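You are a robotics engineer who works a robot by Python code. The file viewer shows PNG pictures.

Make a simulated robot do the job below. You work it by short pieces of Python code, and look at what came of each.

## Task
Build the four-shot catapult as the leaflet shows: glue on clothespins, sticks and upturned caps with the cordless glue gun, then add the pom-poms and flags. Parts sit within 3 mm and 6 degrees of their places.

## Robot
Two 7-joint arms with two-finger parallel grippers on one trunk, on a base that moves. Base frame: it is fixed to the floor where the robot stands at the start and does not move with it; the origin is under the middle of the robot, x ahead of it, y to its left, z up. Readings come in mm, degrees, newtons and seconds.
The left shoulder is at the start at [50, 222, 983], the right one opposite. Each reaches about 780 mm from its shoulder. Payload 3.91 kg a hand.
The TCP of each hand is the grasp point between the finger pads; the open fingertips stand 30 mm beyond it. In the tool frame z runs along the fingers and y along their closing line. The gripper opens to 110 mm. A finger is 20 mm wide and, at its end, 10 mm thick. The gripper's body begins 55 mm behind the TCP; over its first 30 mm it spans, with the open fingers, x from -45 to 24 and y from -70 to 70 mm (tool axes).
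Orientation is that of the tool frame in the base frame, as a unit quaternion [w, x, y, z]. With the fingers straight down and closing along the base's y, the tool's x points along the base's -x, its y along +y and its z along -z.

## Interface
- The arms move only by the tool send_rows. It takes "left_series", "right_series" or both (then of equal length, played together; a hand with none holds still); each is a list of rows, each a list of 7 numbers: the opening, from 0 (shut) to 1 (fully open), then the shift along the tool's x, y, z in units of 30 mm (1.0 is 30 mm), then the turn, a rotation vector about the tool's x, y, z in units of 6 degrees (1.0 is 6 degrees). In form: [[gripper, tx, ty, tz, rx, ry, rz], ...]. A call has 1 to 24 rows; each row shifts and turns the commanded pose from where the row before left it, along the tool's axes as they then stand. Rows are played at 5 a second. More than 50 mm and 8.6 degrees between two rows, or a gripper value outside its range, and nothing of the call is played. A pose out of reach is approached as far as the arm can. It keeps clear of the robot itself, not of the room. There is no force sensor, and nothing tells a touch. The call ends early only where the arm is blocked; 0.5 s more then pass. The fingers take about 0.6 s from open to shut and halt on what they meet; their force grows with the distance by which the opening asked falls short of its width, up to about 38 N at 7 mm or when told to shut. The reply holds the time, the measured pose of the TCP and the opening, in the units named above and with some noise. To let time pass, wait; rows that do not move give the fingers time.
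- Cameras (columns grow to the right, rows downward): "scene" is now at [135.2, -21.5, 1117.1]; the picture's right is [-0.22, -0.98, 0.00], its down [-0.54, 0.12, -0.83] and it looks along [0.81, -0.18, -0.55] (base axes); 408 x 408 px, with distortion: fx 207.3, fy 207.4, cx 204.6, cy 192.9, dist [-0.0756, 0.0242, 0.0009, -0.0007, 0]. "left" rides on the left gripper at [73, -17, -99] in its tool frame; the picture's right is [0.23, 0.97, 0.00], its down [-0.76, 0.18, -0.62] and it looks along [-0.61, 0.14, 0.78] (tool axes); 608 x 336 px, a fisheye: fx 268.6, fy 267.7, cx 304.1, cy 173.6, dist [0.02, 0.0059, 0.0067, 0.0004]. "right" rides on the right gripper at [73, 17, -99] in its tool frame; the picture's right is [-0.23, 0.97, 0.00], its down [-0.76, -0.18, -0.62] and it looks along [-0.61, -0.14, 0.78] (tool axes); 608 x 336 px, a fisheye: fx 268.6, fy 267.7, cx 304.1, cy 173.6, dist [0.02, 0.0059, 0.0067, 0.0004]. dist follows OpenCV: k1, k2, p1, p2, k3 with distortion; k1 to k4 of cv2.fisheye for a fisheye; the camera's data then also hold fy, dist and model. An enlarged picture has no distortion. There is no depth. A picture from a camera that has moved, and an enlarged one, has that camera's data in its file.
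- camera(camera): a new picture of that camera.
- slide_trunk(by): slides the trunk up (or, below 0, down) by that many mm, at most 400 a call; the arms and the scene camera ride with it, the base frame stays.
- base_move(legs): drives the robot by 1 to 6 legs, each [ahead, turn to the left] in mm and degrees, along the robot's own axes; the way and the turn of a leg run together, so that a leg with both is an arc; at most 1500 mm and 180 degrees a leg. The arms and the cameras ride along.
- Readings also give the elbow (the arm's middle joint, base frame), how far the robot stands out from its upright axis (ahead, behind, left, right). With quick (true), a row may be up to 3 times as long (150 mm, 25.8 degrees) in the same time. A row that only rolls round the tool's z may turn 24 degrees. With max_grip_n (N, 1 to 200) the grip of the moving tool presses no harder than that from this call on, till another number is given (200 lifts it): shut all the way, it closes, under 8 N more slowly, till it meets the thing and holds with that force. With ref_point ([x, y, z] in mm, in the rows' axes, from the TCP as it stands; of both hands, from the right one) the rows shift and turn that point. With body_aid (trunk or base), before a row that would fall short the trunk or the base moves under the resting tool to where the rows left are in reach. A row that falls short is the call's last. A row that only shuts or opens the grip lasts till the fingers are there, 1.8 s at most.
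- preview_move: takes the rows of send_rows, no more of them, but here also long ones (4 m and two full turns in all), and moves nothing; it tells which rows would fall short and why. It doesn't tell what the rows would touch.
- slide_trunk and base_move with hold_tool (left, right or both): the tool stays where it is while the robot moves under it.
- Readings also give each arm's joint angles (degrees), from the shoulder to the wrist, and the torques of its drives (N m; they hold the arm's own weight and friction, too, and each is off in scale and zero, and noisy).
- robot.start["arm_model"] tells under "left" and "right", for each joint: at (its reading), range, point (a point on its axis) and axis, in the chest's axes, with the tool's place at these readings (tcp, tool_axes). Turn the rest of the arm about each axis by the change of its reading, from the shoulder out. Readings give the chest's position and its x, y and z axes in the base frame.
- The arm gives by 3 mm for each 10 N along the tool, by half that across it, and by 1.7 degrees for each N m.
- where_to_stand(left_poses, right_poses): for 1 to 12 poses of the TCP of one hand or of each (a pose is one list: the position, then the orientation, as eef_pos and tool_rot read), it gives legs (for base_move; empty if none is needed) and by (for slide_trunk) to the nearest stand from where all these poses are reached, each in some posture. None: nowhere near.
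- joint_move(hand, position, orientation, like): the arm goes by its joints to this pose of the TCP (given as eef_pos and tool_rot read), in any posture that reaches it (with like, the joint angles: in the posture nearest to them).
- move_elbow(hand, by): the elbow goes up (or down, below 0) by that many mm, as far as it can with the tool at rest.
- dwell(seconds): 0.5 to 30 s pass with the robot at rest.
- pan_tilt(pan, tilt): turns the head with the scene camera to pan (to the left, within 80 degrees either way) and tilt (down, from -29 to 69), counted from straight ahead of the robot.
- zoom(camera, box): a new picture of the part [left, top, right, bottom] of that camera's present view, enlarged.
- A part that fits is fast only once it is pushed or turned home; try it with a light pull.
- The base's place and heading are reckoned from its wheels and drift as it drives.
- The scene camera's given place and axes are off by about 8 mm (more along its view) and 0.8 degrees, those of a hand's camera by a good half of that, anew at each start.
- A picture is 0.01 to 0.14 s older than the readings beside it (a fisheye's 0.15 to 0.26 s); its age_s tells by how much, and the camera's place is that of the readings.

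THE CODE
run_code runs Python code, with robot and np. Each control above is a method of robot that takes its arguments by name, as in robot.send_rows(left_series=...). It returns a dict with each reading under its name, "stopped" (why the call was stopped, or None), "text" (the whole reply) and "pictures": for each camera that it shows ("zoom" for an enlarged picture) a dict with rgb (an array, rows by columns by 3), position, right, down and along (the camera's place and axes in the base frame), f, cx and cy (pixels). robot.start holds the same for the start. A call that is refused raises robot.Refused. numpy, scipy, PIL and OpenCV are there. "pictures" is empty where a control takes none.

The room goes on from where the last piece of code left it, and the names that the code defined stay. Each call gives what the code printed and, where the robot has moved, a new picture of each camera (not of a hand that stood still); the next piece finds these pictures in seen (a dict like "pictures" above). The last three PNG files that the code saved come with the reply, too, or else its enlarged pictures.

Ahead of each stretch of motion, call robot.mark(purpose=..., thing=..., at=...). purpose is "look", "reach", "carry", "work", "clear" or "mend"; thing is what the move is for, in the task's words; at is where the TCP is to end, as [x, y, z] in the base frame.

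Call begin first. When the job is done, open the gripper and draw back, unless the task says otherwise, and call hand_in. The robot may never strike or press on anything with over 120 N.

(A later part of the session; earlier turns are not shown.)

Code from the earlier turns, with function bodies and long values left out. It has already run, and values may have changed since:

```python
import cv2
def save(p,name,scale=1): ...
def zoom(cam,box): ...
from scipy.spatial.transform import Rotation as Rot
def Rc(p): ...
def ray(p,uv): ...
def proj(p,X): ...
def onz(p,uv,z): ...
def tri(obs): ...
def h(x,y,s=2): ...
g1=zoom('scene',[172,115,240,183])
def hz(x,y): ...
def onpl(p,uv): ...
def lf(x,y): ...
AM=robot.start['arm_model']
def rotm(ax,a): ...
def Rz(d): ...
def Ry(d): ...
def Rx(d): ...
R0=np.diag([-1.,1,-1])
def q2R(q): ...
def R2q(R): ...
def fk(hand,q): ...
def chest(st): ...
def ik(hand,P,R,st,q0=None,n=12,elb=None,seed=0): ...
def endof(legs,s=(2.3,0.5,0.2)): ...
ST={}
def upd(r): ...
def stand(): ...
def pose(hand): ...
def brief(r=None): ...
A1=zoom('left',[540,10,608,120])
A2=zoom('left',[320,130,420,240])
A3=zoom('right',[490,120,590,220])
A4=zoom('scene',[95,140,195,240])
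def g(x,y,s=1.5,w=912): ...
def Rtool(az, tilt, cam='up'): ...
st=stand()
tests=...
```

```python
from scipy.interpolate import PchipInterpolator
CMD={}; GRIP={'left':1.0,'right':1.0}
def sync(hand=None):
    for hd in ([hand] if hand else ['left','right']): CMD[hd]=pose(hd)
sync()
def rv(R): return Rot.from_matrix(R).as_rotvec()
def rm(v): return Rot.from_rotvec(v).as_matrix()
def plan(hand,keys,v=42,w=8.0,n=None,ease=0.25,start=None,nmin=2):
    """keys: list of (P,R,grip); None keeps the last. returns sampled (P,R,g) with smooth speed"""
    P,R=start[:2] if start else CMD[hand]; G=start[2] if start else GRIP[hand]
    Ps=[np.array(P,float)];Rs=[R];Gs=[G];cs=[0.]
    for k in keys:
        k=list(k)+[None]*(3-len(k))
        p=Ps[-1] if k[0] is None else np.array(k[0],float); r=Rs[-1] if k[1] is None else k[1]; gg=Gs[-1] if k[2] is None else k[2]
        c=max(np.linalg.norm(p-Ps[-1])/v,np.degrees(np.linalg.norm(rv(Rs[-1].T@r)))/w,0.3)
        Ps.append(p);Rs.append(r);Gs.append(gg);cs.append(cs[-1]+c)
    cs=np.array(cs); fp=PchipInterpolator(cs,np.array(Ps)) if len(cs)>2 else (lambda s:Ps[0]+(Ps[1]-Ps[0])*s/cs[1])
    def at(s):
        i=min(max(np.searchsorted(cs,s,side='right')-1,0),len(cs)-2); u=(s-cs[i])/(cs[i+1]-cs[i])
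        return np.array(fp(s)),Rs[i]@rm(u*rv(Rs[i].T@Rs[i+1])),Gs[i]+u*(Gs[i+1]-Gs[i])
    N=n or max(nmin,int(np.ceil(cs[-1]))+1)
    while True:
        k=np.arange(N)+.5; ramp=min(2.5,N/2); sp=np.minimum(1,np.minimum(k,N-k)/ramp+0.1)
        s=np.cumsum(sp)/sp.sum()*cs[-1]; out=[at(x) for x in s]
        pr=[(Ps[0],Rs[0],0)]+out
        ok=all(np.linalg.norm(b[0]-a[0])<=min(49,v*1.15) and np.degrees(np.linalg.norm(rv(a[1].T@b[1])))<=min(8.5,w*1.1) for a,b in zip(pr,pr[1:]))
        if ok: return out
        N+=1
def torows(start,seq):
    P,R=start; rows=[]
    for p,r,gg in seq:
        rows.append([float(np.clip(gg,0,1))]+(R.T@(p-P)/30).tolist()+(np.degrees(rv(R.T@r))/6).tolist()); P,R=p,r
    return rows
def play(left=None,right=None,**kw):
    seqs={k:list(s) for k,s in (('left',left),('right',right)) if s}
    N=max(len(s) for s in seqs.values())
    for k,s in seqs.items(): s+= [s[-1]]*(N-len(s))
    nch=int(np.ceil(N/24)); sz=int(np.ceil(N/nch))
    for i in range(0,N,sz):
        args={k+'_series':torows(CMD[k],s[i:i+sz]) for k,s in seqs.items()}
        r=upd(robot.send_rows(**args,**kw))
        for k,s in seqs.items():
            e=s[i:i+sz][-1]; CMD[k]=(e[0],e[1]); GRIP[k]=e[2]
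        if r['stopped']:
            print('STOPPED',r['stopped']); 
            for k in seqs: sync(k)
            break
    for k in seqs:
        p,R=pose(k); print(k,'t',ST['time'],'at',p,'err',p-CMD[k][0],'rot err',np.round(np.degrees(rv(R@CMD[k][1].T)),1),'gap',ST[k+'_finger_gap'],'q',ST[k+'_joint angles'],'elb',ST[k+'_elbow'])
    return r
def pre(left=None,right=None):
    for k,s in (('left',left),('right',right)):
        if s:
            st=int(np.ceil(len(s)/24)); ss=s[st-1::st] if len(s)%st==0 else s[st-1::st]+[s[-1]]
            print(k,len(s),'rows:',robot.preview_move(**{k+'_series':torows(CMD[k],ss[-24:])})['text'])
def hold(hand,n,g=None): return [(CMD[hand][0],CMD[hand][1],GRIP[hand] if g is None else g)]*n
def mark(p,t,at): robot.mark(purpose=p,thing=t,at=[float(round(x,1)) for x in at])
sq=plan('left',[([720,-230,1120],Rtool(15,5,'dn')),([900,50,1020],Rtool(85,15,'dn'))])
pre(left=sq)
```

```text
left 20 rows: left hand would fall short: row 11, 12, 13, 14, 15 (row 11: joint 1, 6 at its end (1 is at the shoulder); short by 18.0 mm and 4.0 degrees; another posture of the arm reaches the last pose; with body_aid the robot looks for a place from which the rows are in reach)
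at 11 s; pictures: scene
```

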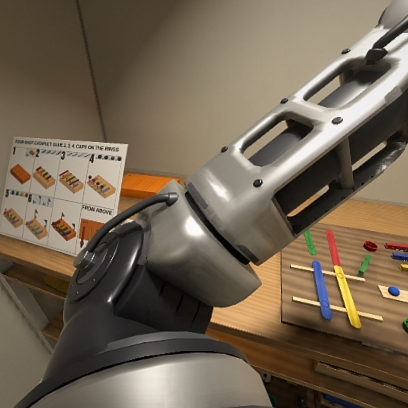

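```python
sq=plan('left',[([700,-380,1080],Rtool(-10,10,'dn')),([860,-120,1020],Rtool(45,18,'dn')),([910,50,1010],Rtool(85,15,'dn'))])
pre(left=sq)
q=np.array(ST['left_joint angles'])
for s in sq[1::3]+[sq[-1]]:
    o=ik('left',s[0],s[1],stand(),q0=q)[0]; q=o[0]; print(s[0],o[0],round(o[1],1),o[2])
```

```text
left 21 rows: left hand would fall short: row 15, 16, 17 (row 15: joint 1, 3, 6 at its end (1 is at the shoulder); short by 11.0 mm and 2.0 degrees; another posture of the arm reaches the last pose; with body_aid the robot looks for a place from which the rows are in reach)
[ 524.1 -526.7 1182.4] [ 130.1   15.3 -104.9   55.   -57.4  108.7 -132.4] 0.0 [ 555.7 -257.6 1266.7]
[ 619.8 -458.  1122.3] [ 131.3   37.7 -110.2   79.3  -65.8  101.1 -112.7] 0.0 [ 631.5 -172.8 1239.9]
[ 703.3 -376.3 1078.5] [ 132.5   56.9 -113.5   91.8  -77.6  101.2  -97.9] 0.0 [ 667.8  -90.9 1196.6]
[ 779.3 -274.2 1046.9] [ 133.7   74.  -114.6   95.1  -90.9  108.2  -89.5] 0.0 [ 675.3  -19.3 1145.2]
[ 842.8 -160.2 1024.6] [ 155.6   87.9 -133.9   91.1 -105.5  114.   -87. ] 0.0 [ 662.3   36.2 1099.8]
[ 884.   -53.6 1014.4] [  84.3   96.   -62.7   78.9 -111.8  114.   -83.5] 0.0 [ 645.8   67.5 1092.8]
[ 908.3   39.7 1010.1] [  72.5   97.9  -51.8   59.9 -114.6  112.2  -81.1] 0.0 [ 641.    74.2 1101.7]
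[ 910.   50. 1010.] [  59.    99.5  -42.8   57.3 -110.2  109.7  -80. ] 0.0 [ 638.6   75.9 1113.4]
at 11 s; pictures: scene
```

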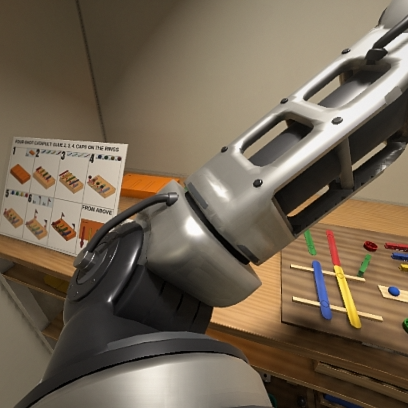

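```python
def jac(hand,q):
    p,R,pts,ax=fk(hand,q); ax=ax/np.linalg.norm(ax,axis=1)[:,None]
    return p,R,pts,np.vstack([np.cross(ax,p-pts).T,200*ax.T])
def track(hand,seq,st,q,every=3,show=True):
    c,C=chest(st); rg=np.array(AM[hand]['range']); mid=rg.mean(1); sp=(rg[:,1]-rg[:,0])/2; q=np.array(q,float); worst=0
    for i,s in enumerate(seq):
        Pl=C.T@(s[0]-c); Rl=C.T@s[1]
        for it in range(14):
            p,R,pts,J=jac(hand,q); e=np.r_[Pl-p,200*rv(Rl@R.T)]
            Ji=J.T@np.linalg.inv(J@J.T+25*np.eye(6)); gq=-((q-mid)/sp)**7*0.05
            dq=Ji@e+(np.eye(7)-Ji@J)@gq; dq*=min(1,0.15/np.abs(dq).max())
            q=np.clip(q+np.degrees(dq),rg[:,0],rg[:,1])
        p,R,pts,J=jac(hand,q); er=np.linalg.norm(np.r_[Pl-p,200*rv(Rl@R.T)]); worst=max(worst,er)
        if show and (i%every==every-1 or i==len(seq)-1): print(s[0],np.round(q).astype(int),round(er,1),pts[3]@C.T+c)
    return q,worst
for dz in (80,130):
    s2=(st[0],st[1],st[2],st[3]+dz); print(dz)
    sq=plan('left',[([700,-380,1100],Rtool(-10,10,'dn')),([860,-120,1020],Rtool(45,18,'dn')),([910,50,1000],Rtool(85,15,'dn')),([920,125,890],Rtool(90,15,'dn')),([920,-5,890],Rtool(90,15,'dn')),([930,100,960],Rtool(75,25,'dn')),([945,235,912],Rtool(65,30,'dn')),([945,140,912],Rtool(65,30,'dn')),([790,50,912],Rtool(10,15,'dn')),([665,-110,912],Rtool(65,0,'dn'))],start=(CMD['left'][0]+[0,0,dz],CMD['left'][1],1))
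    track('left',sq,s2,ST['left_joint angles'],4)
```

```text
80
[ 558.8 -505.8 1216.5] [ 130   25 -110   70  -59  101 -123] 0.0 [ 593.2 -223.9 1337. ]
[ 644.  -437.1 1140.3] [ 128   46 -114   90  -71   94 -105] 0.0 [ 654.6 -145.4 1293. ]
[ 721.4 -354.8 1087.3] [ 125   65 -113   99  -86   96  -92] 0.0 [ 680.3  -67.6 1237.1]
[ 796.  -247.2 1048.6] [ 119   82 -109  100  -99  102  -85] 0.0 [ 673.5    7.6 1185. ]
[ 855.2 -131.9 1022. ] [ 110   95 -101   93 -109  103  -82] 0.0 [ 649.3   61.9 1156.4]
[ 893.4  -20.5 1010.4] [  99  101  -91   78 -109  101  -78] 0.0 [ 632.4   87.5 1156.5]
[914.2  78.1 974. ] [  87  102  -90   58 -103   92  -77] 0.0 [ 629.4   91.7 1164.3]
[920.   99.1 890. ] [  77   96 -105   47  -85   74  -78] 0.0 [ 645.2   68.7 1160.3]
[921.5  11.6 905.9] [ 75  93 -94  58 -97  81 -66] 0.0 [ 654.8   52.3 1159.6]
[935.3 149.4 949.1] [  71  103  -91   53 -102   75  -92] 0.0 [ 627.    94.1 1177. ]
[945.  213.2 912. ] [  66  100 -106   41  -86   56 -106] 0.0 [ 635.4   83.3 1170.5]
[929.6 111.6 912. ] [ 60 106 -92  66 -98  60 -98] 0.0 [ 620.3  100.6 1192.4]
[849.2  78.6 912. ] [  58  121  -93   94  -96   51 -112] 0.0 [ 564.8  143.  1234.6]
[774.1  35.9 912. ] [  55  130  -93  111  -93   47 -117] 0.0 [ 532.1  154.9 1261.1]
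[716.7 -29.6 912. ] [ 51 127 -86 123 -93  54 -79] 0.0 [ 546.5  144.  1265.9]
[ 668.7 -103.6  912. ] [ 51 120 -79 130 -92  60 -43] 0.0 [ 577.8  128.1 1247.7]
[ 665. -110.  912.] [ 51 119 -79 131 -92  60 -40] 0.0 [ 581.1  126.  1245.7]
130
[ 551.3 -512.4 1252.8] [ 129   24 -110   71  -59   99 -123] 0.0 [ 593.6 -230.1 1381.7]
[ 629.5 -451.  1161.1] [ 124   44 -113   91  -73   91 -105] 0.0 [ 656.  -159.4 1333. ]
[ 703.3 -376.3 1097.8] [ 118   63 -112  101  -87   90  -93] 0.0 [ 683.5  -83.  1276.6]
[ 778.  -275.9 1056.2] [ 111   80 -109  102  -99   94  -84] 0.0 [ 678.3   -6.9 1232.1]
[ 843.3 -158.8 1027. ] [ 102   94 -102   96 -107   94  -80] 0.0 [ 653.2   55.2 1208.5]
[ 885.4  -47.3 1012.4] [  93  100  -96   83 -107   91  -76] 0.0 [ 633.7   85.8 1208.4]
[910.8  54.8 997.9] [  85  101  -94   61 -100   87  -73] 0.0 [ 631.9   88.2 1214.2]
[920.  124.4 890. ] [  64   89 -115   36  -61   62  -87] 0.0 [ 659.9   41.2 1194.1]
[920.1  -4.4 890.6] [ 67  86 -99  51 -85  70 -63] 0.0 [ 667.9   22.9 1192.7]
[931.2 111.9 959. ] [ 66  99 -93  55 -98  71 -83] 0.0 [ 638.8   78.3 1222.4]
[945. 235. 912.] [  40   87 -117   24  -43   46 -120] 0.0 [ 657.3   44.1 1181.8]
[940.3 123.3 912. ] [ 49  97 -94  55 -91  52 -93] 0.0 [ 645.1   68.6 1222.2]
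[871.7  86.  912. ] [  46  112  -94   84  -93   41 -103] 0.0 [ 606.8  108.1 1275.4]
[789.1  49.2 912. ] [  43  122  -97  105  -92   30 -120] 0.0 [ 572.9  124.8 1314.7]
[730.5 -11.7 912. ] [ 39 122 -89 117 -98  38 -81] 0.0 [ 580.1  115.3 1321.1]
[677.3 -88.8 912. ] [ 39 116 -82 126 -99  48 -44] 0.0 [ 600.5  105.5 1299.8]
[ 665. -110.  912.] [ 39 113 -80 128 -99  50 -35] 0.0 [ 608.2  100.9 1290.9]
at 11 s; pictures: none, as the robot has not moved
```

```python
mark('reach','folded cloth in the way of the block',[910,50,1000])
upd(robot.slide_trunk(by=115)); sync()
sq=plan('left',[([700,-380,1105],Rtool(-10,10,'dn')),([860,-120,1025],Rtool(45,18,'dn')),([910,50,1000],Rtool(85,15,'dn'))])
t=robot.preview_move(left_series=torows(CMD['left'],sq)[:24])['text']; print(len(sq),t)
if 'every row' in t: play(left=sq)
```

```text
22 every row is in reach
left t 17.8 at [ 908.7   49.8 1004.1] err [-1.3 -0.2  4.1] rot err [-0.2 -0.1 -0. ] gap 110.2 q [126.6, 103.2, -115.1, 63.8, -116.3, 100.1, -74.8] elb [629.1, 93.4, 1162.0]
at 18 s; pictures: scene, right, left
```

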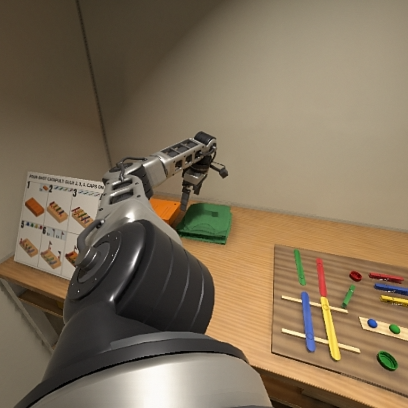

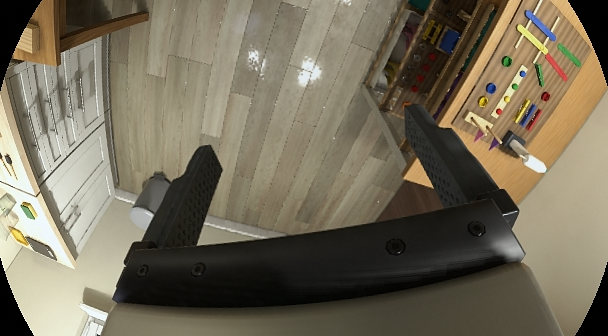

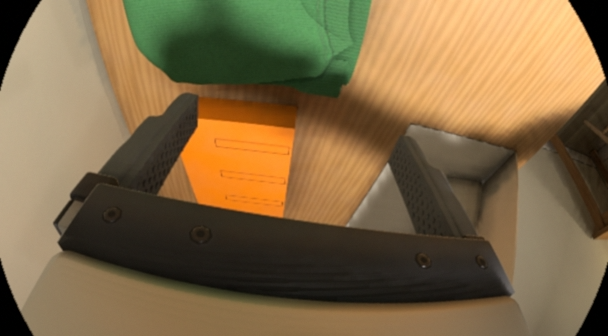

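```python
L1=seen['left']; SC1=seen['scene']
B1=zoom('left',[160,0,440,240]); save(B1,'a.png',2)
B2=zoom('scene',[150,175,250,275]); save(B2,'b.png',2)
for n,uv,z in [('blk FR bot',(297,105),850),('blk FR top',(295,127),885),('cloth FL',(340,96),855),('cloth L',(180,82),895),('leaf BR',(410,125),850),('leaf FR',(515,150),850),('leaf back',(350,222),850),('wall',(105,70),850)]: print(n,onz(L1,uv,z))
r=upd(robot.dwell(seconds=0.5)); brief()
```

```text
blk FR bot [913.5 138.7 850. ]
blk FR top [912.7 138.8 885. ]
cloth FL [871.8 114.6 855. ]
cloth L [1019.5   90.3  895. ]
leaf BR [781.  139.8 850. ]
leaf FR [601.9 140.1 850. ]
leaf back [785.  390.8 850. ]
wall [1144.6  109.   850. ]
t 18.3 stopped None base [174.2, -154.9, -60.6] chest [174.5, -149.6, 1197.5]
left [ 908.7   49.4 1004.2] z [0.028, 0.257, -0.966] x [-0.083, -0.962, -0.258] gap 110.2 q [126.6, 103.2, -115.1, 63.9, -116.4, 100.0, -74.8] elbow [629.1, 93.4, 1162.0]
right [  50.3 -598.4 1382.7] z [0.0, 0.0, -1.0] x [-0.494, 0.87, 0.0] gap 110.2 q [-4.2, 141.7, 32.7, 78.4, -38.2, 115.1, -161.4] elbow [-133.9, -422.1, 1436.0]
at 18 s; pictures: scene, a.png, b.png
```

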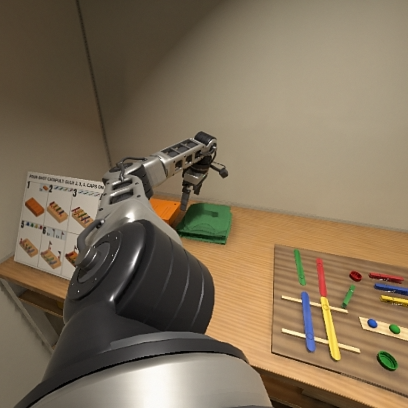

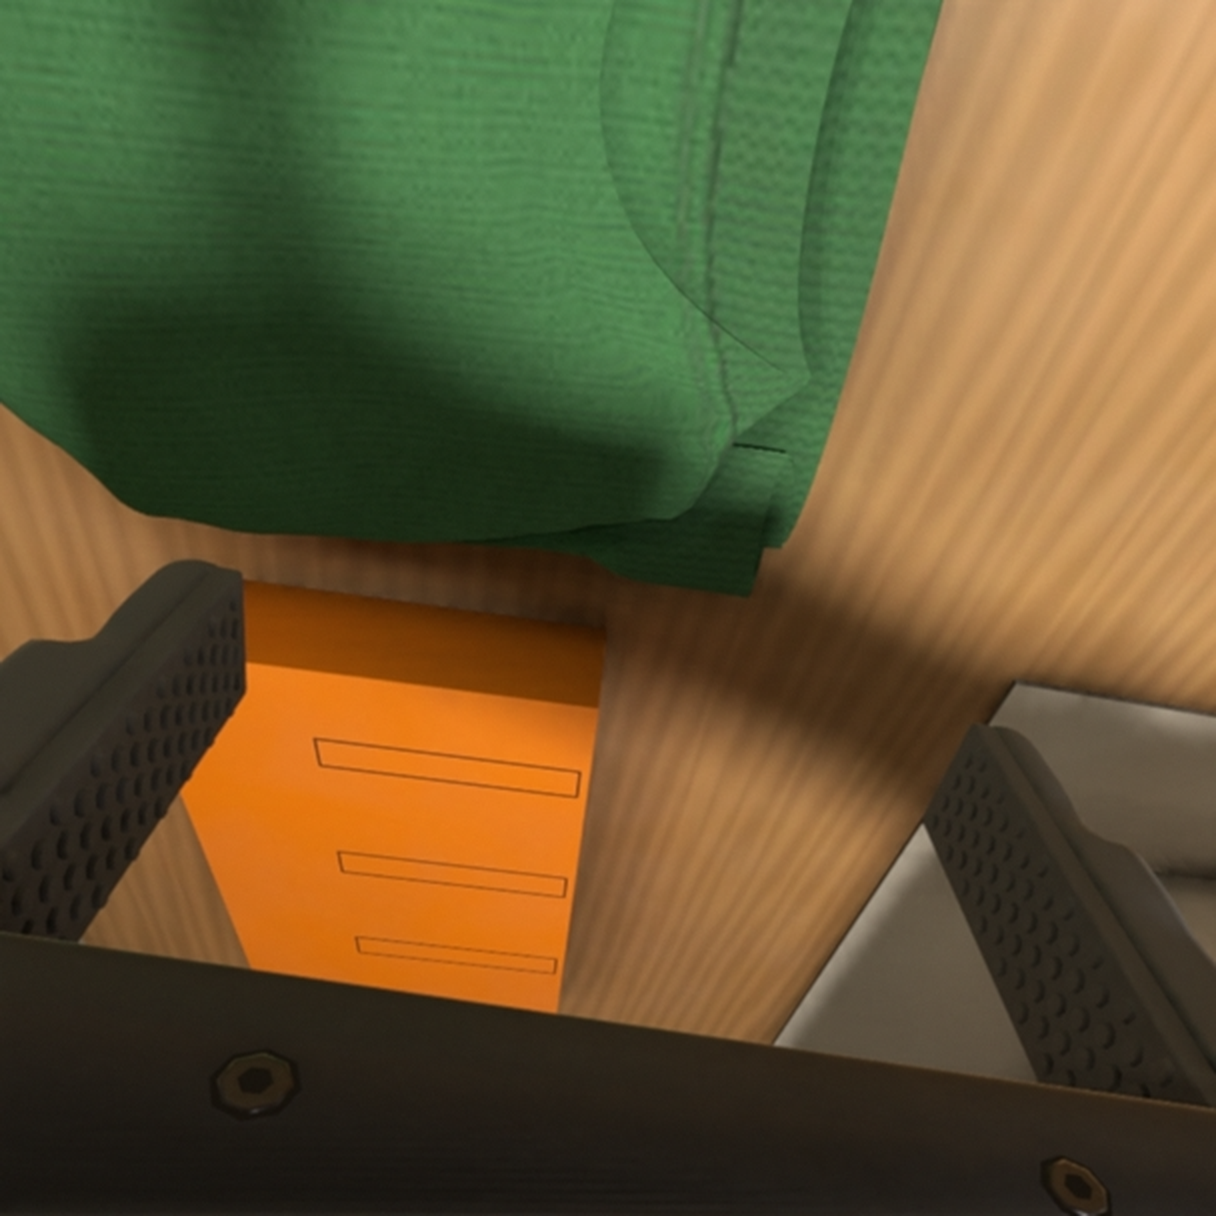

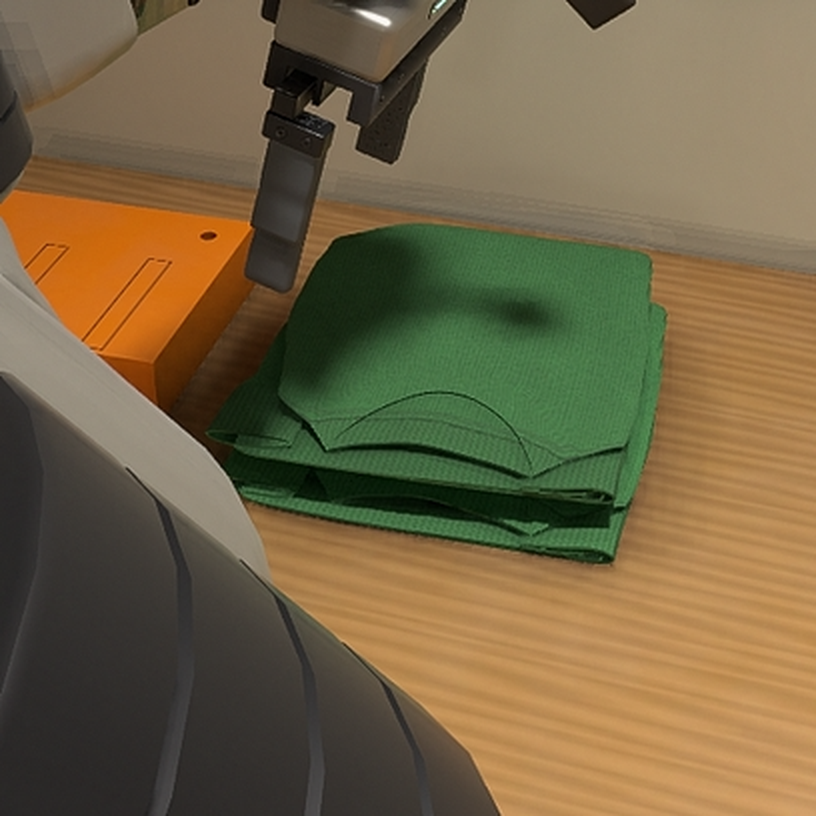

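```python
for n,a,b in [('cloth corner',(750,597),(206,434)),('collar',(807,380),(326,452)),('blk FR top',(597,707),(154,362)),('outline BR',(314,738),(172,260)),('outline BL',(319,766),(149,259))]:
    print(n,tri([(B1,h(*a)),(B2,h(*b))]))
P,R=pose('left')
print('tips in scene zoom',proj(B2,[P+R@np.array(v) for v in [(10,62,30),(-10,62,30),(10,-55,30),(-10,-55,30)]])*2)
print('tips in left zoom',proj(B1,[P+R@np.array(v) for v in [(10,55,30),(-10,55,30),(10,-55,30),(-10,-55,30)]])*2)
for z in (875,880,885,890):
    o=onz(B1,[h(314,738),h(580,772),h(578,797),h(338,851),h(567,878),h(356,937),h(556,959),h(597,707)],z); print(z,o[:,:2].tolist().__repr__()[:0],np.linalg.norm(o[0]-o[1]).round(1),np.linalg.norm(o[1]-o[2]).round(1),np.linalg.norm(o[0]-o[3]).round(1),np.linalg.norm(o[3]-o[5]).round(1),o[7],o[0])
```

```text
cloth corner (array([874. , 117.3, 862.3]), array([4.2, 4.2]))
collar (array([875.2,  56.6, 863.7]), array([5.2, 5.2]))
blk FR top (array([913.2, 161.7, 868.7]), array([3.9, 3.9]))
outline BR (array([1007.3,  194.4,  867.8]), array([3.4, 3.4]))
outline BL (array([1007.8,  209. ,  866.6]), array([2.6, 2.6]))
tips in scene zoom [[314.1 289.2]
 [271.6 270.1]
 [416.4 165.4]
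 [378.6 149.3]]
tips in left zoom [[975.1 735.1]
 [922.6 832.8]
 [266.8 585.5]
 [268.7 706.8]]
875  87.3 12.7 61.3 62.2 [912.8 150.4 875. ] [1002.5  181.6  875. ]
880  85.1 12.4 59.8 60.7 [912.9 145.7 880. ] [1000.4  176.1  880. ]
885  83.0 12.1 58.3 59.1 [913.  140.9 885. ] [998.3 170.5 885. ]
890  80.8 11.8 56.8 57.6 [913.  136.1 890. ] [996.2 165.  890. ]
at 18 s; pictures: none, as the robot has not moved
```

```python
Rp=Ry(-6)@Rtool(90,14,'dn')
mark('reach','folded cloth in the way of the block',[938,117,899])
upd(robot.move_elbow(hand='left',by=100)); brief()
sq=plan('left',[([934,104,945],Rp,0.92)],v=35)
pre(left=sq)
```

```text
t 21.2 stopped None base [174.2, -155.0, -60.6] chest [175.4, -150.4, 1196.2]
left [ 907.8   47.9 1004. ] z [0.028, 0.254, -0.967] x [-0.083, -0.963, -0.256] gap 110.2 q [30.6, 105.4, -56.2, 63.8, -81.3, 78.8, -71.5] elbow [631.6, 79.3, 1256.1]
right [  50.4 -598.9 1382.6] z [0.0, 0.0, -1.0] x [-0.494, 0.87, 0.0] gap 110.2 q [-4.4, 141.8, 32.9, 78.0, -38.2, 115.4, -161.5] elbow [-128.2, -420.1, 1434.8]
left 4 rows: every row is in reach
at 21 s; pictures: scene
```

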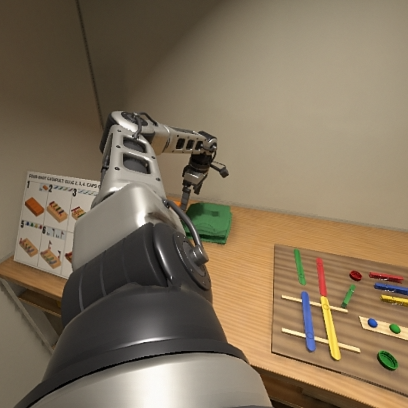

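```python
sync('left')
sq=plan('left',[([934,116,950],Rp,0.92),([936,119,899],Rp,0.92)],v=32)
play(left=sq)
```

```text
left t 22.9 at [937.1 123.2 899.8] err [1.1 4.2 0.8] rot err [ 0.2 -0.  -0.1] gap 100.8 q [29.5, 93.9, -75.9, 42.4, -66.8, 58.7, -81.4] elb [653.5, 57.8, 1198.5]
at 23 s; pictures: scene, left
```

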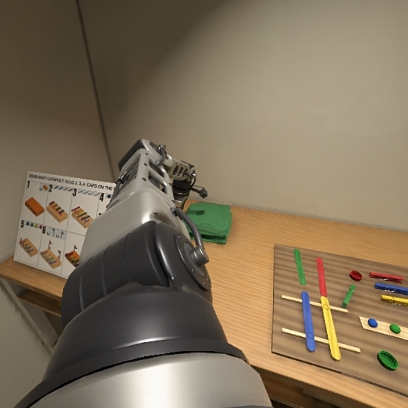

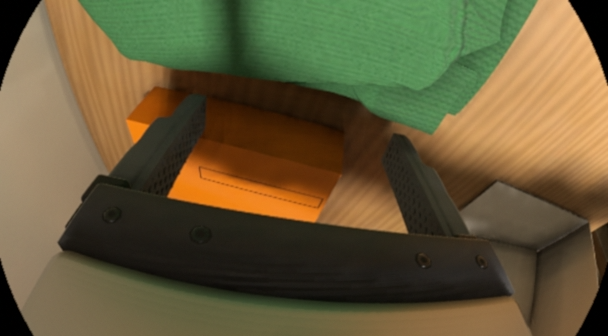

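```python
print(ST['chest position'],ST['chest axes'],ST['left_joint torques'])
L2=seen['left']
mark('work','slide the folded cloth aside',[940,-20,899])
play(left=plan('left',[([937,84,899],Rp)],v=12))
print(ST['chest position'],ST['chest axes'],ST['left_joint torques'])
```

```text
[175.5, -149.9, 1196.2] [[0.4936, -0.8697, 0.0], [0.8697, 0.4936, 0.0], [0.0, 0.0, 1.0]] [2.1, 14.85, 4.14, -2.48, -0.2, -0.07, -0.16]
left t 24.1 at [938.9  86.9 898.5] err [ 1.9  2.9 -0.5] rot err [ 0.3 -0.   0. ] gap 100.8 q [31.2, 93.1, -70.9, 47.0, -75.7, 61.2, -73.9] elb [653.5, 58.1, 1193.8]
[175.3, -149.9, 1196.2] [[0.4936, -0.8697, 0.0001], [0.8697, 0.4936, 0.0001], [-0.0002, 0.0001, 1.0]] [2.91, 12.94, 4.76, -1.71, 0.19, -0.14, -0.18]
at 24 s; pictures: scene, left
```

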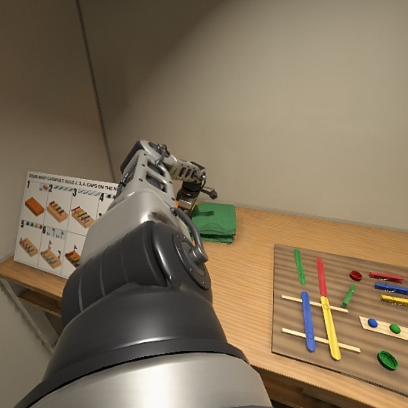

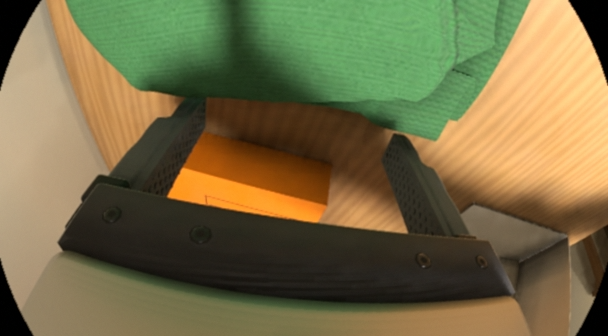

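```python
sc=seen['scene']; print('cloth FR',onz(sc,(233.5,243),847),'before',onz(SC1,(225.5,244),847),'board BL',onz(sc,(274.5,245),855))
play(left=plan('left',[([938,-18,899],Rp)],v=20))
zz=zoom('scene',[180,180,320,320]); save(zz,'a.png',2)
```

```text
cloth FR [ 871.2 -104.   847. ] before [860.5 -77.2 847. ] board BL [ 888.1 -245.1  855. ]
left t 26.5 at [938.2 -13.8 898.1] err [ 0.2  4.2 -0.9] rot err [ 0.2 -0.  -0.1] gap 100.8 q [38.2, 86.7, -60.9, 54.1, -94.6, 71.6, -58.9] elb [665.2, 38.8, 1175.0]
at 27 s; pictures: scene, left, a.png
```

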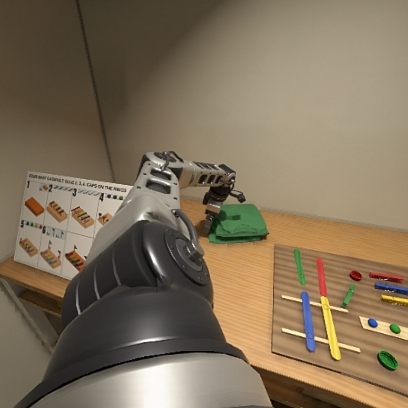

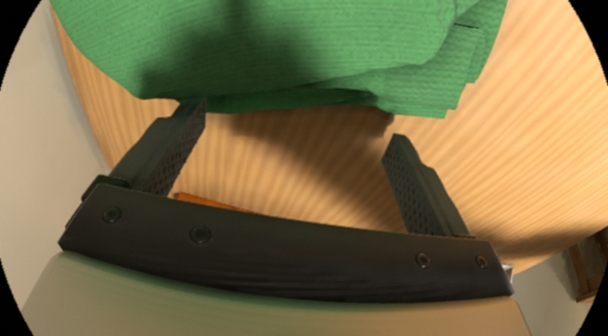

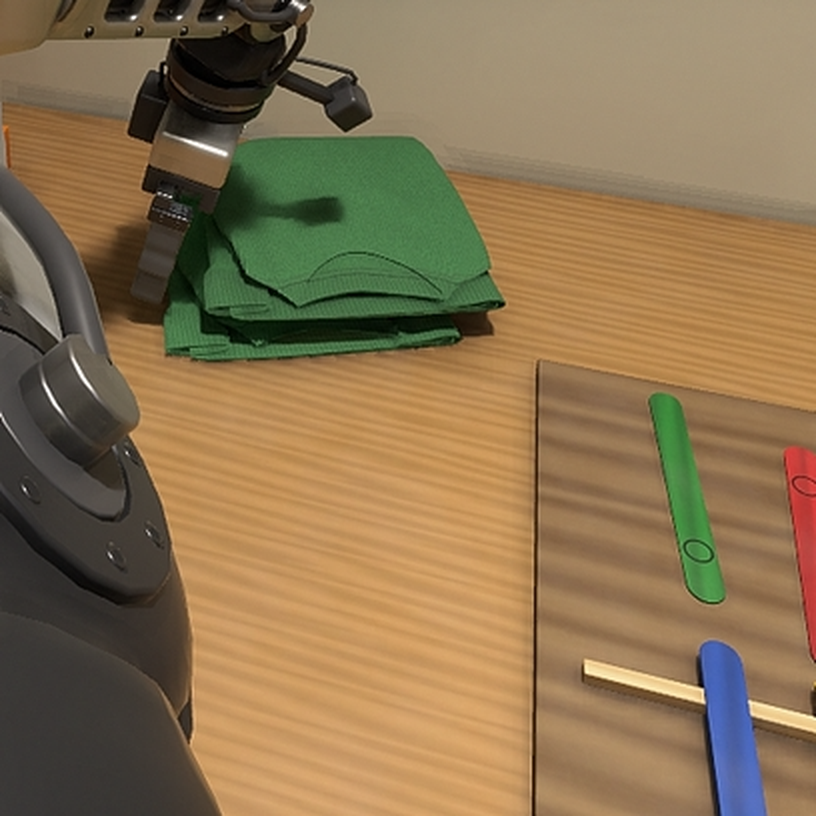

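```python
for n,p,uv,z in [('bot FL now',zz,(165,355),850),('bot FR now',zz,(458,345),850),('top FL now',zz,(205,312),876),('top FR now',zz,(503,307),876),('top BR now',zz,(415,138),898),('top BL now',zz,(245,139),898),('bot FR 0',B2,(613,563),850),('bot front 0',B2,(240,503),850),('top FL 0',B2,(208,440),876),('top FR 0',B2,(612,503),876),('top BR 0',B2,(651,254),898),('top BL 0',B2,(415,224),898)]:
    print(n,onz(p,h(*uv),z))
L3=seen['left']
print(onz(L3,[(446,118),(392,116)],852),onz(L3,[(200,112),(140,97)],880))
print('block from L2',onz(L2,[(344,131),(155,88)],847),onz(L2,[(339,172),(127,121)],882),'leaf',onz(L2,[(497,181),(586,222)],848))
```

```text
bot FL now [845.5 -19.9 850. ]
bot FR now [ 904.6 -197.8  850. ]
top FL now [861.9 -41.4 876. ]
top FR now [ 917.  -221.9  876. ]
top BR now [1079.2 -154.8  898. ]
top BL now [1043.3  -31.   898. ]
bot FR 0 [853.9 -77.7 850. ]
bot front 0 [848.3  94.1 850. ]
top FL 0 [856.6 111.5 876. ]
top FR 0 [861.9 -74.6 876. ]
top BR 0 [1038.2  -61.7  898. ]
top BL 0 [1035.5   65.4  898. ]
[[864.  -35.  852. ]
 [894.4 -23.  852. ]] [[ 996.4  -12.5  880. ]
 [1034.5  -13.3  880. ]]
block from L2 [[ 914.5  140.5  847. ]
 [1047.9  144.2  847. ]] [[ 915.4  140.3  882. ]
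 [1048.1  144.7  882. ]] leaf [[783.2 138.2 848. ]
 [607.3 144.9 848. ]]
at 27 s; pictures: none, as the robot has not moved
```

```python
def rect(c,th,D=140,W=250):
    return np.array([[-D/2,-W/2],[D/2,-W/2],[D/2,W/2],[-D/2,W/2]])@Rz(th)[:2,:2].T+np.array(c[:2])
def pdist(A,B):
    d=1e9
    for X,Y in ((A,B),(B,A)):
        Yc=np.float32(Y).reshape(-1,1,2)
        for i in range(len(X)):
            for t in np.linspace(0,1,8,endpoint=False):
                p=X[i]*(1-t)+X[(i+1)%len(X)]*t
                d=min(d,-cv2.pointPolygonTest(Yc,(float(p[0]),float(p[1])),True))
    return d
OBS={'leaf':np.array([[605,140],[784,139],[790,560],[605,560.]]),'cloth':np.array([[860,-28],[1040,15],[1095,-160],[915,-215.]]),'board':np.array([[555,-240],[905,-245],[905,-700],[555,-700.]])}
bk=np.array([[982,266,0],[965,195,-10],[915,135,-42],[850,78,-56],[770,20,-56],[715,-35,-40],[685,-75,-10],[680,-85,0]],float)
for a,b in zip(bk,bk[1:]):
    print(b,[ (k,round(min(pdist(rect(a+(b-a)*t,(a+(b-a)*t)[2]),o) for t in np.linspace(0,1,6)))) for k,o in OBS.items()])
EDGE=np.array([8,0,29.5])
def presspose(b,tilt,zc,cb=(-8,-35),az0=50):
    C=np.r_[np.array(b[:2])+Rz(b[2])[:2,:2]@np.array(cb),zc]; R=Rtool(az0+b[2],tilt,'dn')
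    return C-R@EDGE,R
P1,R1=presspose(bk[0],36,892)
print(P1)
sq=plan('left',[([936,5,935],None,0.85),([950,140,965],Rtool(62,30,'dn'),0.78),(P1+[0,0,18],R1,0.75),(P1,R1)],v=36)
pre(left=sq); track('left',sq,stand(),ST['left_joint angles'])
```

```text
[965. 195. -10.] [('leaf', 99), ('cloth', 50), ('board', 319)]
[915. 135. -42.] [('leaf', 30), ('cloth', 17), ('board', 240)]
[850.  78. -56.] [('leaf', 17), ('cloth', 12), ('board', 193)]
[770.  20. -56.] [('leaf', 17), ('cloth', 20), ('board', 134)]
[715. -35. -40.] [('leaf', 14), ('cloth', 20), ('board', 66)]
[685. -75. -10.] [('leaf', 33), ('cloth', 37), ('board', 32)]
[680. -85.   0.] [('leaf', 80), ('cloth', 94), ('board', 31)]
[967.  222.7 920.6]
left 11 rows: every row is in reach
[936.5  21.4 942.9] [ 37  95 -62  59 -91  72 -66] 0.0 [ 652.8   55.2 1209.6]
[946.8 116.7 964. ] [ 32 102 -70  57 -89  62 -89] 0.0 [ 640.5   70.9 1236.9]
[966.  218.6 945.8] [  34   99  -92   42  -72   40 -116] 0.0 [ 642.8   70.8 1219.7]
[967.  222.7 920.6] [  32   96  -97   39  -66   35 -118] 0.0 [ 648.1   63.8 1204.2]
at 27 s; pictures: scene
```

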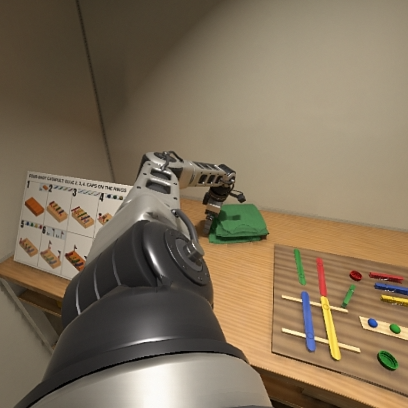

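```python
def clear_leaf():
    p,R=pose('left'); w=p-190*R[:,2]; e=np.array(ST['left_elbow'])
    E=np.linspace([607,143,850],[768,143,1100],30); F=np.linspace(e,w,30)
    return np.linalg.norm(E[:,None]-F[None],axis=2).min()
mark('reach','orange block',P1-[0,0,12])
play(left=sq[:7]); print(clear_leaf())
if clear_leaf()>72:
    play(left=sq[7:]); print(clear_leaf())
print(ST['left_joint torques'])
```

```text
left t 29.1 at [950.3 152.3 964.7] err [-1.1  3.4  0. ] rot err [-0.   0.2  0. ] gap 85.1 q [31.8, 102.9, -74.2, 54.7, -87.7, 56.9, -96.6] elb [635.5, 79.6, 1238.4]
104.92197065433375
left t 30.4 at [964.4 226.1 920.1] err [-2.6  3.4 -0.5] rot err [-0.1 -0.  -0. ] gap 82.6 q [32.6, 96.6, -96.3, 41.2, -69.2, 35.0, -116.2] elb [649.2, 70.8, 1207.5]
48.9206839169014
[0.82, 14.81, 2.9, -3.69, -0.09, -0.25, -0.2]
at 30 s; pictures: scene, left
```

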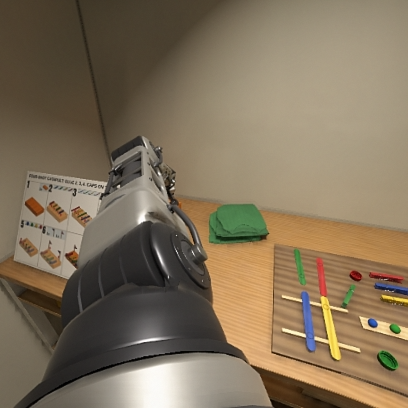

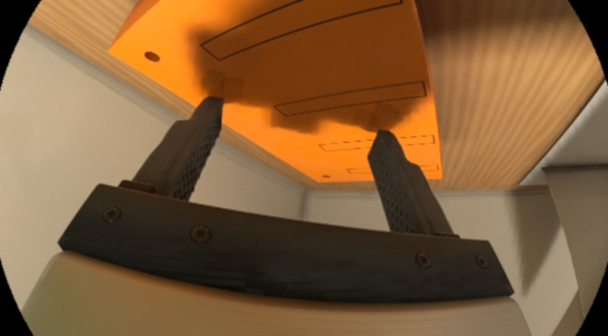

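```python
L4=seen['left']
print(tri([(L4,(200.5,44.5)),(B1,h(314,738))]),tri([(L4,(219,60.5)),(B1,h(319,766))]),tri([(L4,(274,106)),(B1,h(338,851))]),tri([(L4,(424,81.5)),(B1,h(567,878))]))
upd(robot.move_elbow(hand='left',by=25)); print(ST['left_elbow'],ST['left_eef_pos'],clear_leaf(),ST['left_joint torques'])
```

```text
(array([1000. ,  176.1,  876.4]), array([2.8, 2.8])) (array([1000.6,  189.8,  876.2]), array([2.7, 2.7])) (array([1001.8,  240.6,  873.9]), array([2.2, 2.2])) (array([913.8, 269.1, 852.2]), array([2.7, 2.7]))
[647.9, 71.4, 1203.8] [964.8, 226.3, 920.1] 47.63602375960002 [1.25, 14.95, 2.89, -3.47, -0.29, -0.28, -0.14]
at 31 s; pictures: scene
```

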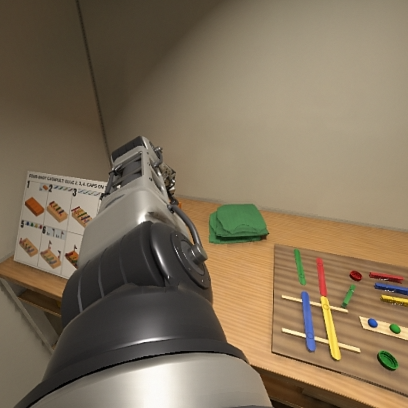

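```python
def force(hand,t0):
    q=np.array(ST[hand+'_joint angles']); p,R,pts,J=jac(hand,q); Jv=J[:3]/1000
    dt=np.array(ST[hand+'_joint torques'])-t0
    F=np.linalg.lstsq(Jv.T[:6],-dt[:6],rcond=None)[0]
    return Rz(stand()[2])@F
CB=(-8,-50);AZ=55
mark('reach','orange block',presspose(bk[0],36,876,CB,AZ)[0])
play(left=plan('left',[presspose(bk[0],36,884,CB,AZ)],v=12,w=3)); T0=np.array(ST['left_joint torques']); e0=(pose('left')[0]-CMD['left'][0])[2]; print(clear_leaf())
for zc in (879,875,872,869,866):
    play(left=plan('left',[presspose(bk[0],36,zc,CB,AZ)],v=5,n=2))
    e=(pose('left')[0]-CMD['left'][0])[2]-e0
    print(zc,round(e,1),np.array(ST['left_joint torques'])-T0,force('left',T0))
    if e>3.8: break
```

```text
left t 32.2 at [967.5 209.7 911.1] err [-0.3  2.6 -1.5] rot err [0.5 0.1 0. ] gap 82.6 q [32.5, 93.4, -91.5, 38.6, -77.0, 40.8, -107.8] elb [651.0, 62.6, 1195.3]
59.84787977488717
left t 32.8 at [968.  210.1 908.5] err [0.2 3.  0.9] rot err [0.3 0.  0.1] gap 82.6 q [32.2, 92.8, -91.9, 38.1, -76.3, 40.3, -107.9] elb [654.0, 60.1, 1191.6]
879 2.4 [ 0.1 -2.  -0.2  0.   0.2  0.  -0. ] [-4.3 -2.3  5.6]
left t 33.6 at [967.9 210.2 908.3] err [0.1 3.1 4.7] rot err [ 0.3 -0.2  0. ] gap 82.5 q [31.9, 92.4, -92.2, 37.5, -75.4, 39.9, -108.4] elb [654.7, 59.5, 1190.8]
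875 6.2 [-0.1 -4.3 -1.1  1.4  0.3  0.4 -0.1] [-2.8 -3.  10.1]
at 34 s; pictures: scene, left
```

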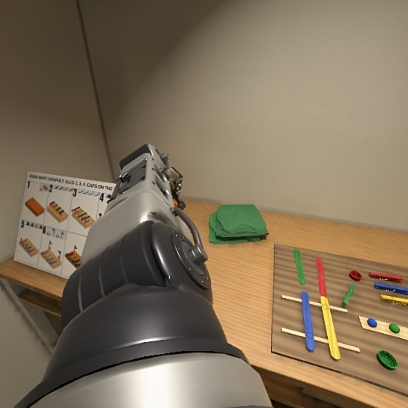

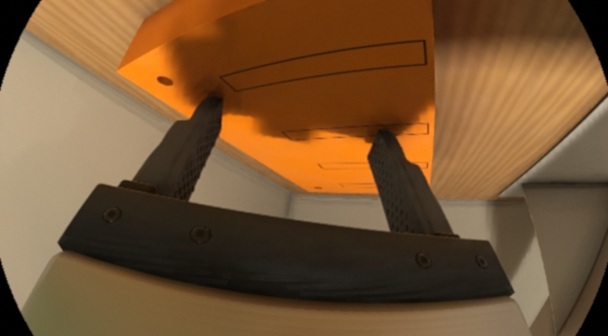

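```python
L5=seen['left']
mark('carry','orange block',presspose(bk[-1],10,880,CB,AZ)[0])
ZC=871
play(left=plan('left',[presspose(bk[0],36,ZC,CB,AZ),presspose([975,228,-3],36,ZC,CB,AZ)],v=10,w=3))
print(force('left',T0),clear_leaf())
save(np.vstack([L5['rgb'],seen['left']['rgb'],robot.camera(camera='left')['pictures']['left']['rgb']])[np.r_[0:336,672:1008]],'a.png',1.5)
```

```text
left t 35.4 at [959.6 178.5 907.1] err [1.9 8.6 7.5] rot err [ 0.9 -0.6  0.8] gap 82.4 q [31.8, 97.2, -87.6, 51.3, -90.8, 40.4, -94.9] elb [645.4, 70.4, 1210.1]
[-5.7  4.5 17.9] 69.58174828533069
at 35 s; pictures: scene, left, a.png
```

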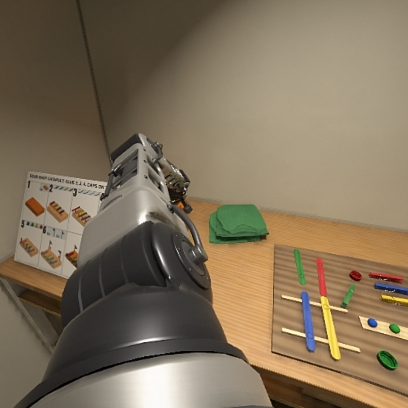

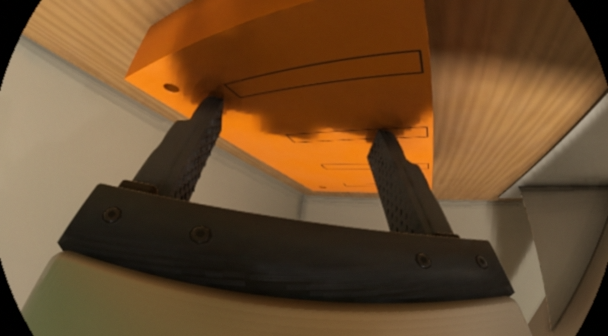

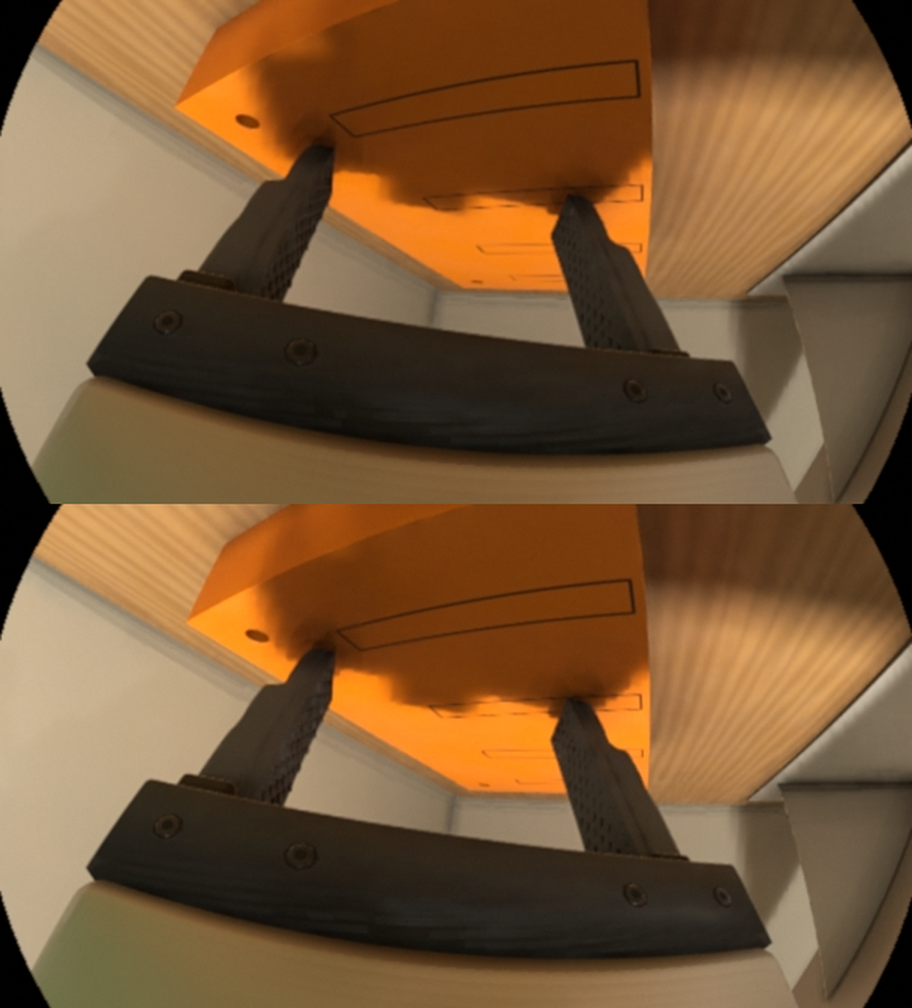

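```python
def blk_from(p,hole,o1,o2,z=880):
    H=onz(p,hole,z); a=onz(p,o1,z); b=onz(p,o2,z); d=(a-b)[:2]; th=np.degrees(np.arctan2(d[1],d[0]))
    return np.r_[H[:2]-Rz(th)[:2,:2]@[49,-105],th],np.linalg.norm(d)
print(blk_from(L5,(164,81),(221,77),(425,41)),blk_from(seen['left'],(171,88),(225,85),(420,51)))
play(left=plan('left',[presspose([963,190,-13],35,ZC,CB,AZ),presspose([917,138,-42],30,ZC,CB,AZ)],v=15,w=4))
print(force('left',T0),clear_leaf())
L6=robot.camera(camera='left')['pictures']['left']; save(L6,'a.png',2)
```

```text
(array([972. , 265.3,   0.4]), np.float64(80.24911285757518)) (array([968.2, 240.2,  -0.5]), np.float64(81.96896272156648))
left t 38.2 at [874.3 107.7 908.6] err [4.3 3.3 8.1] rot err [ 0.1 -1.3  0.3] gap 82.5 q [33.8, 116.7, -96.6, 89.9, -109.9, 15.1, -100.2] elb [602.0, 108.5, 1292.8]
[-5.7  1.5 31.2] 55.31617048869273
at 38 s; pictures: scene, left, a.png
```

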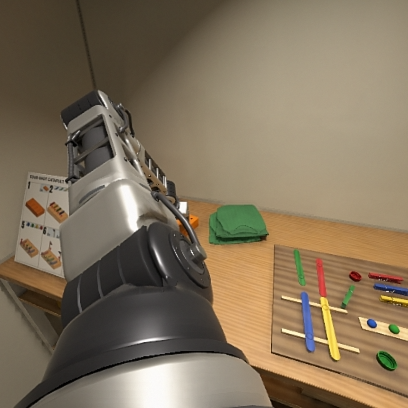

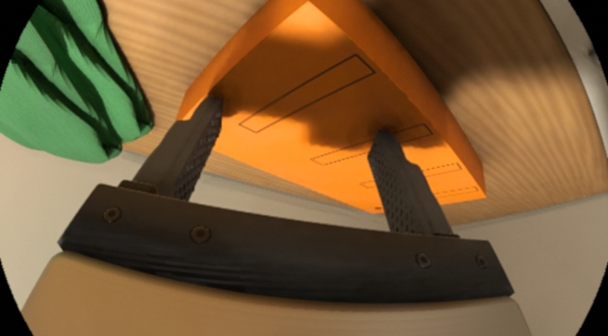

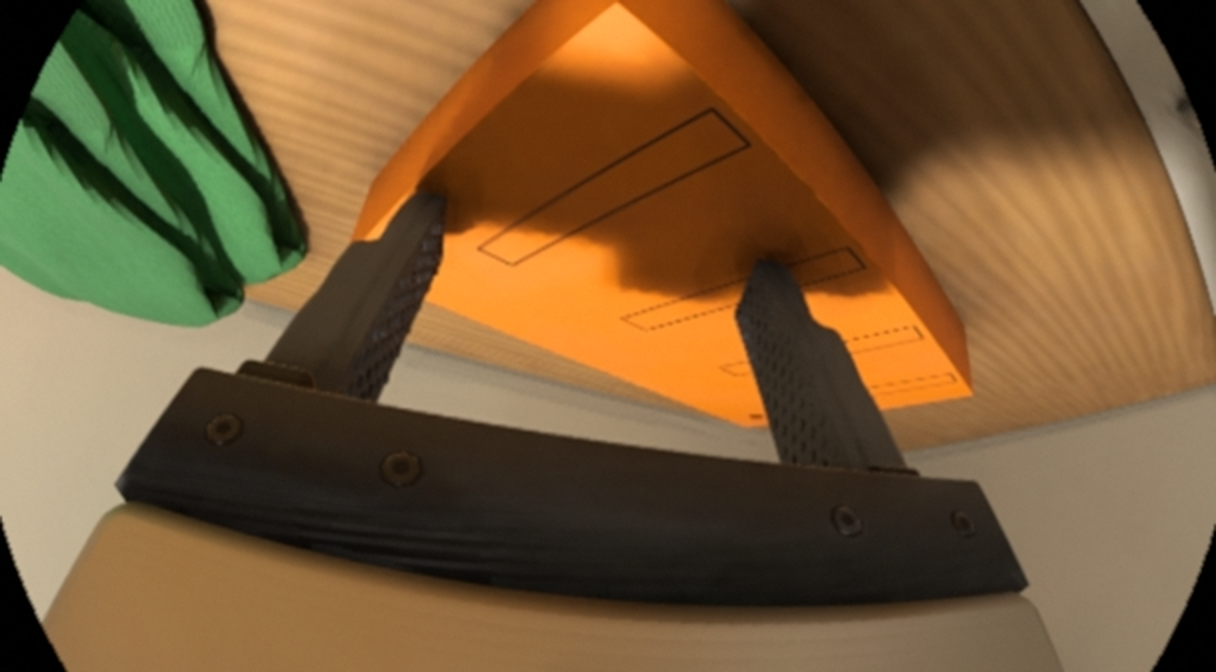

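```python
def fit2d(M,Q):
    M=np.array(M,float)[:,:2];Q=np.array(Q,float)[:,:2]; a=M-M.mean(0); b=Q-Q.mean(0)
    th=np.degrees(np.arctan2((a[:,0]*b[:,1]-a[:,1]*b[:,0]).sum(),(a*b).sum())); Rr=Rz(th)[:2,:2]
    c=Q.mean(0)-Rr@M.mean(0); return np.r_[c,th],np.linalg.norm(M@Rr.T+c-Q,axis=1)
Q=onz(L6,[h(479,249),h(714,109),h(749,145),h(514,264),h(622,319),h(850,248),h(619,2)],880)
Mo=[(19,-96),(-64,-96),(-64,-84),(19,-84),(19,-36),(-64,-36),(-69,-125)]
b6,e=fit2d(Mo,Q); print(b6,e)
print([(k,round(pdist(rect(b6,b6[2]),o))) for k,o in OBS.items()])
print('cloth',onz(L6,[h(307,250),h(265,140),h(215,50),h(205,0)],850),'leaf',onz(L6,[h(1210,290),h(1150,170),h(1085,10)],848))
P,R=pose('left')
for s in (1,-1):
    t=P+R@(EDGE+[0,s*46,0]); print(t,Rz(-b6[2])[:2,:2]@(t[:2]-b6[:2]))
sc=robot.camera(camera='scene')['pictures']['scene']
save(np.hstack([SC1['rgb'][160:290,0:130],sc['rgb'][160:290,0:130]]),'a.png',5)
```

```text
[917.7 175.6 -18.6] [0.7 0.7 0.6 1.4 2.3 2.4 2.9]
[('leaf', 45), ('cloth', 41), ('board', 283)]
cloth [[1007.2    7.2  850. ]
 [ 926.6   -2.6  850. ]
 [ 887.5  -15.1  850. ]
 [ 868.8  -15.2  850. ]] leaf [[775.7 353.2 848. ]
 [776.8 238.7 848. ]
 [768.7 168.3 848. ]]
[872.  154.3 879.1] [-36.5 -34.7]
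[893.2  64.8 879.4] [  12.  -112.8]
at 38 s; pictures: a.png
```

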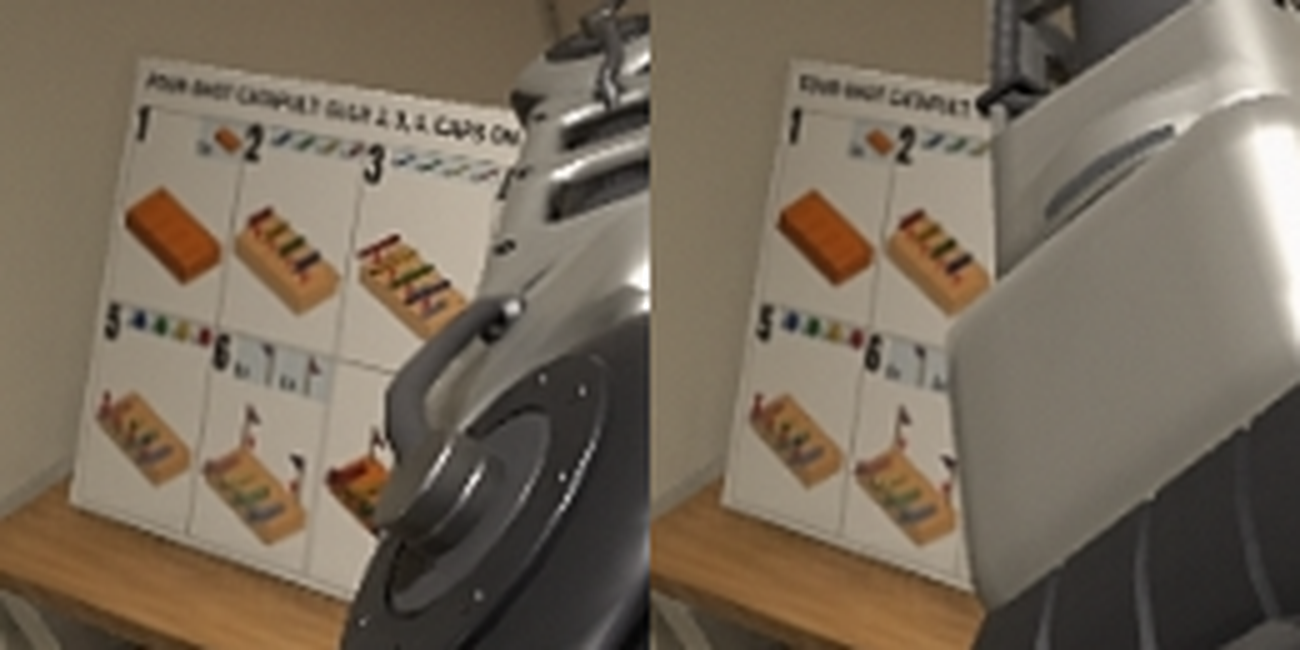

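```python
CB2=(0,-108)
mark('carry','orange block',presspose([902,148,-41],15,880,CB2,90)[0])
Pn,Rn=presspose(b6,15,893,CB2,90)
P,R=CMD['left']
sq=plan('left',[(P+[0,-2,24],None,0.78),(Pn+[0,0,6],Rn,0.86),presspose(b6,15,871,CB2,90)],v=20,w=8)
play(left=sq); print(clear_leaf())
L7=robot.camera(camera='left')['pictures']['left']; save(L7,'a.png',2)
```

```text
left t 41.1 at [885.1  75.4 910.5] err [1.8 2.1 8.9] rot err [0.2 0.  0.1] gap 95.1 q [29.0, 105.1, -75.7, 70.3, -74.9, 55.5, -81.2] elb [634.2, 80.5, 1250.7]
109.71822331845114
at 41 s; pictures: scene, left, a.png
```

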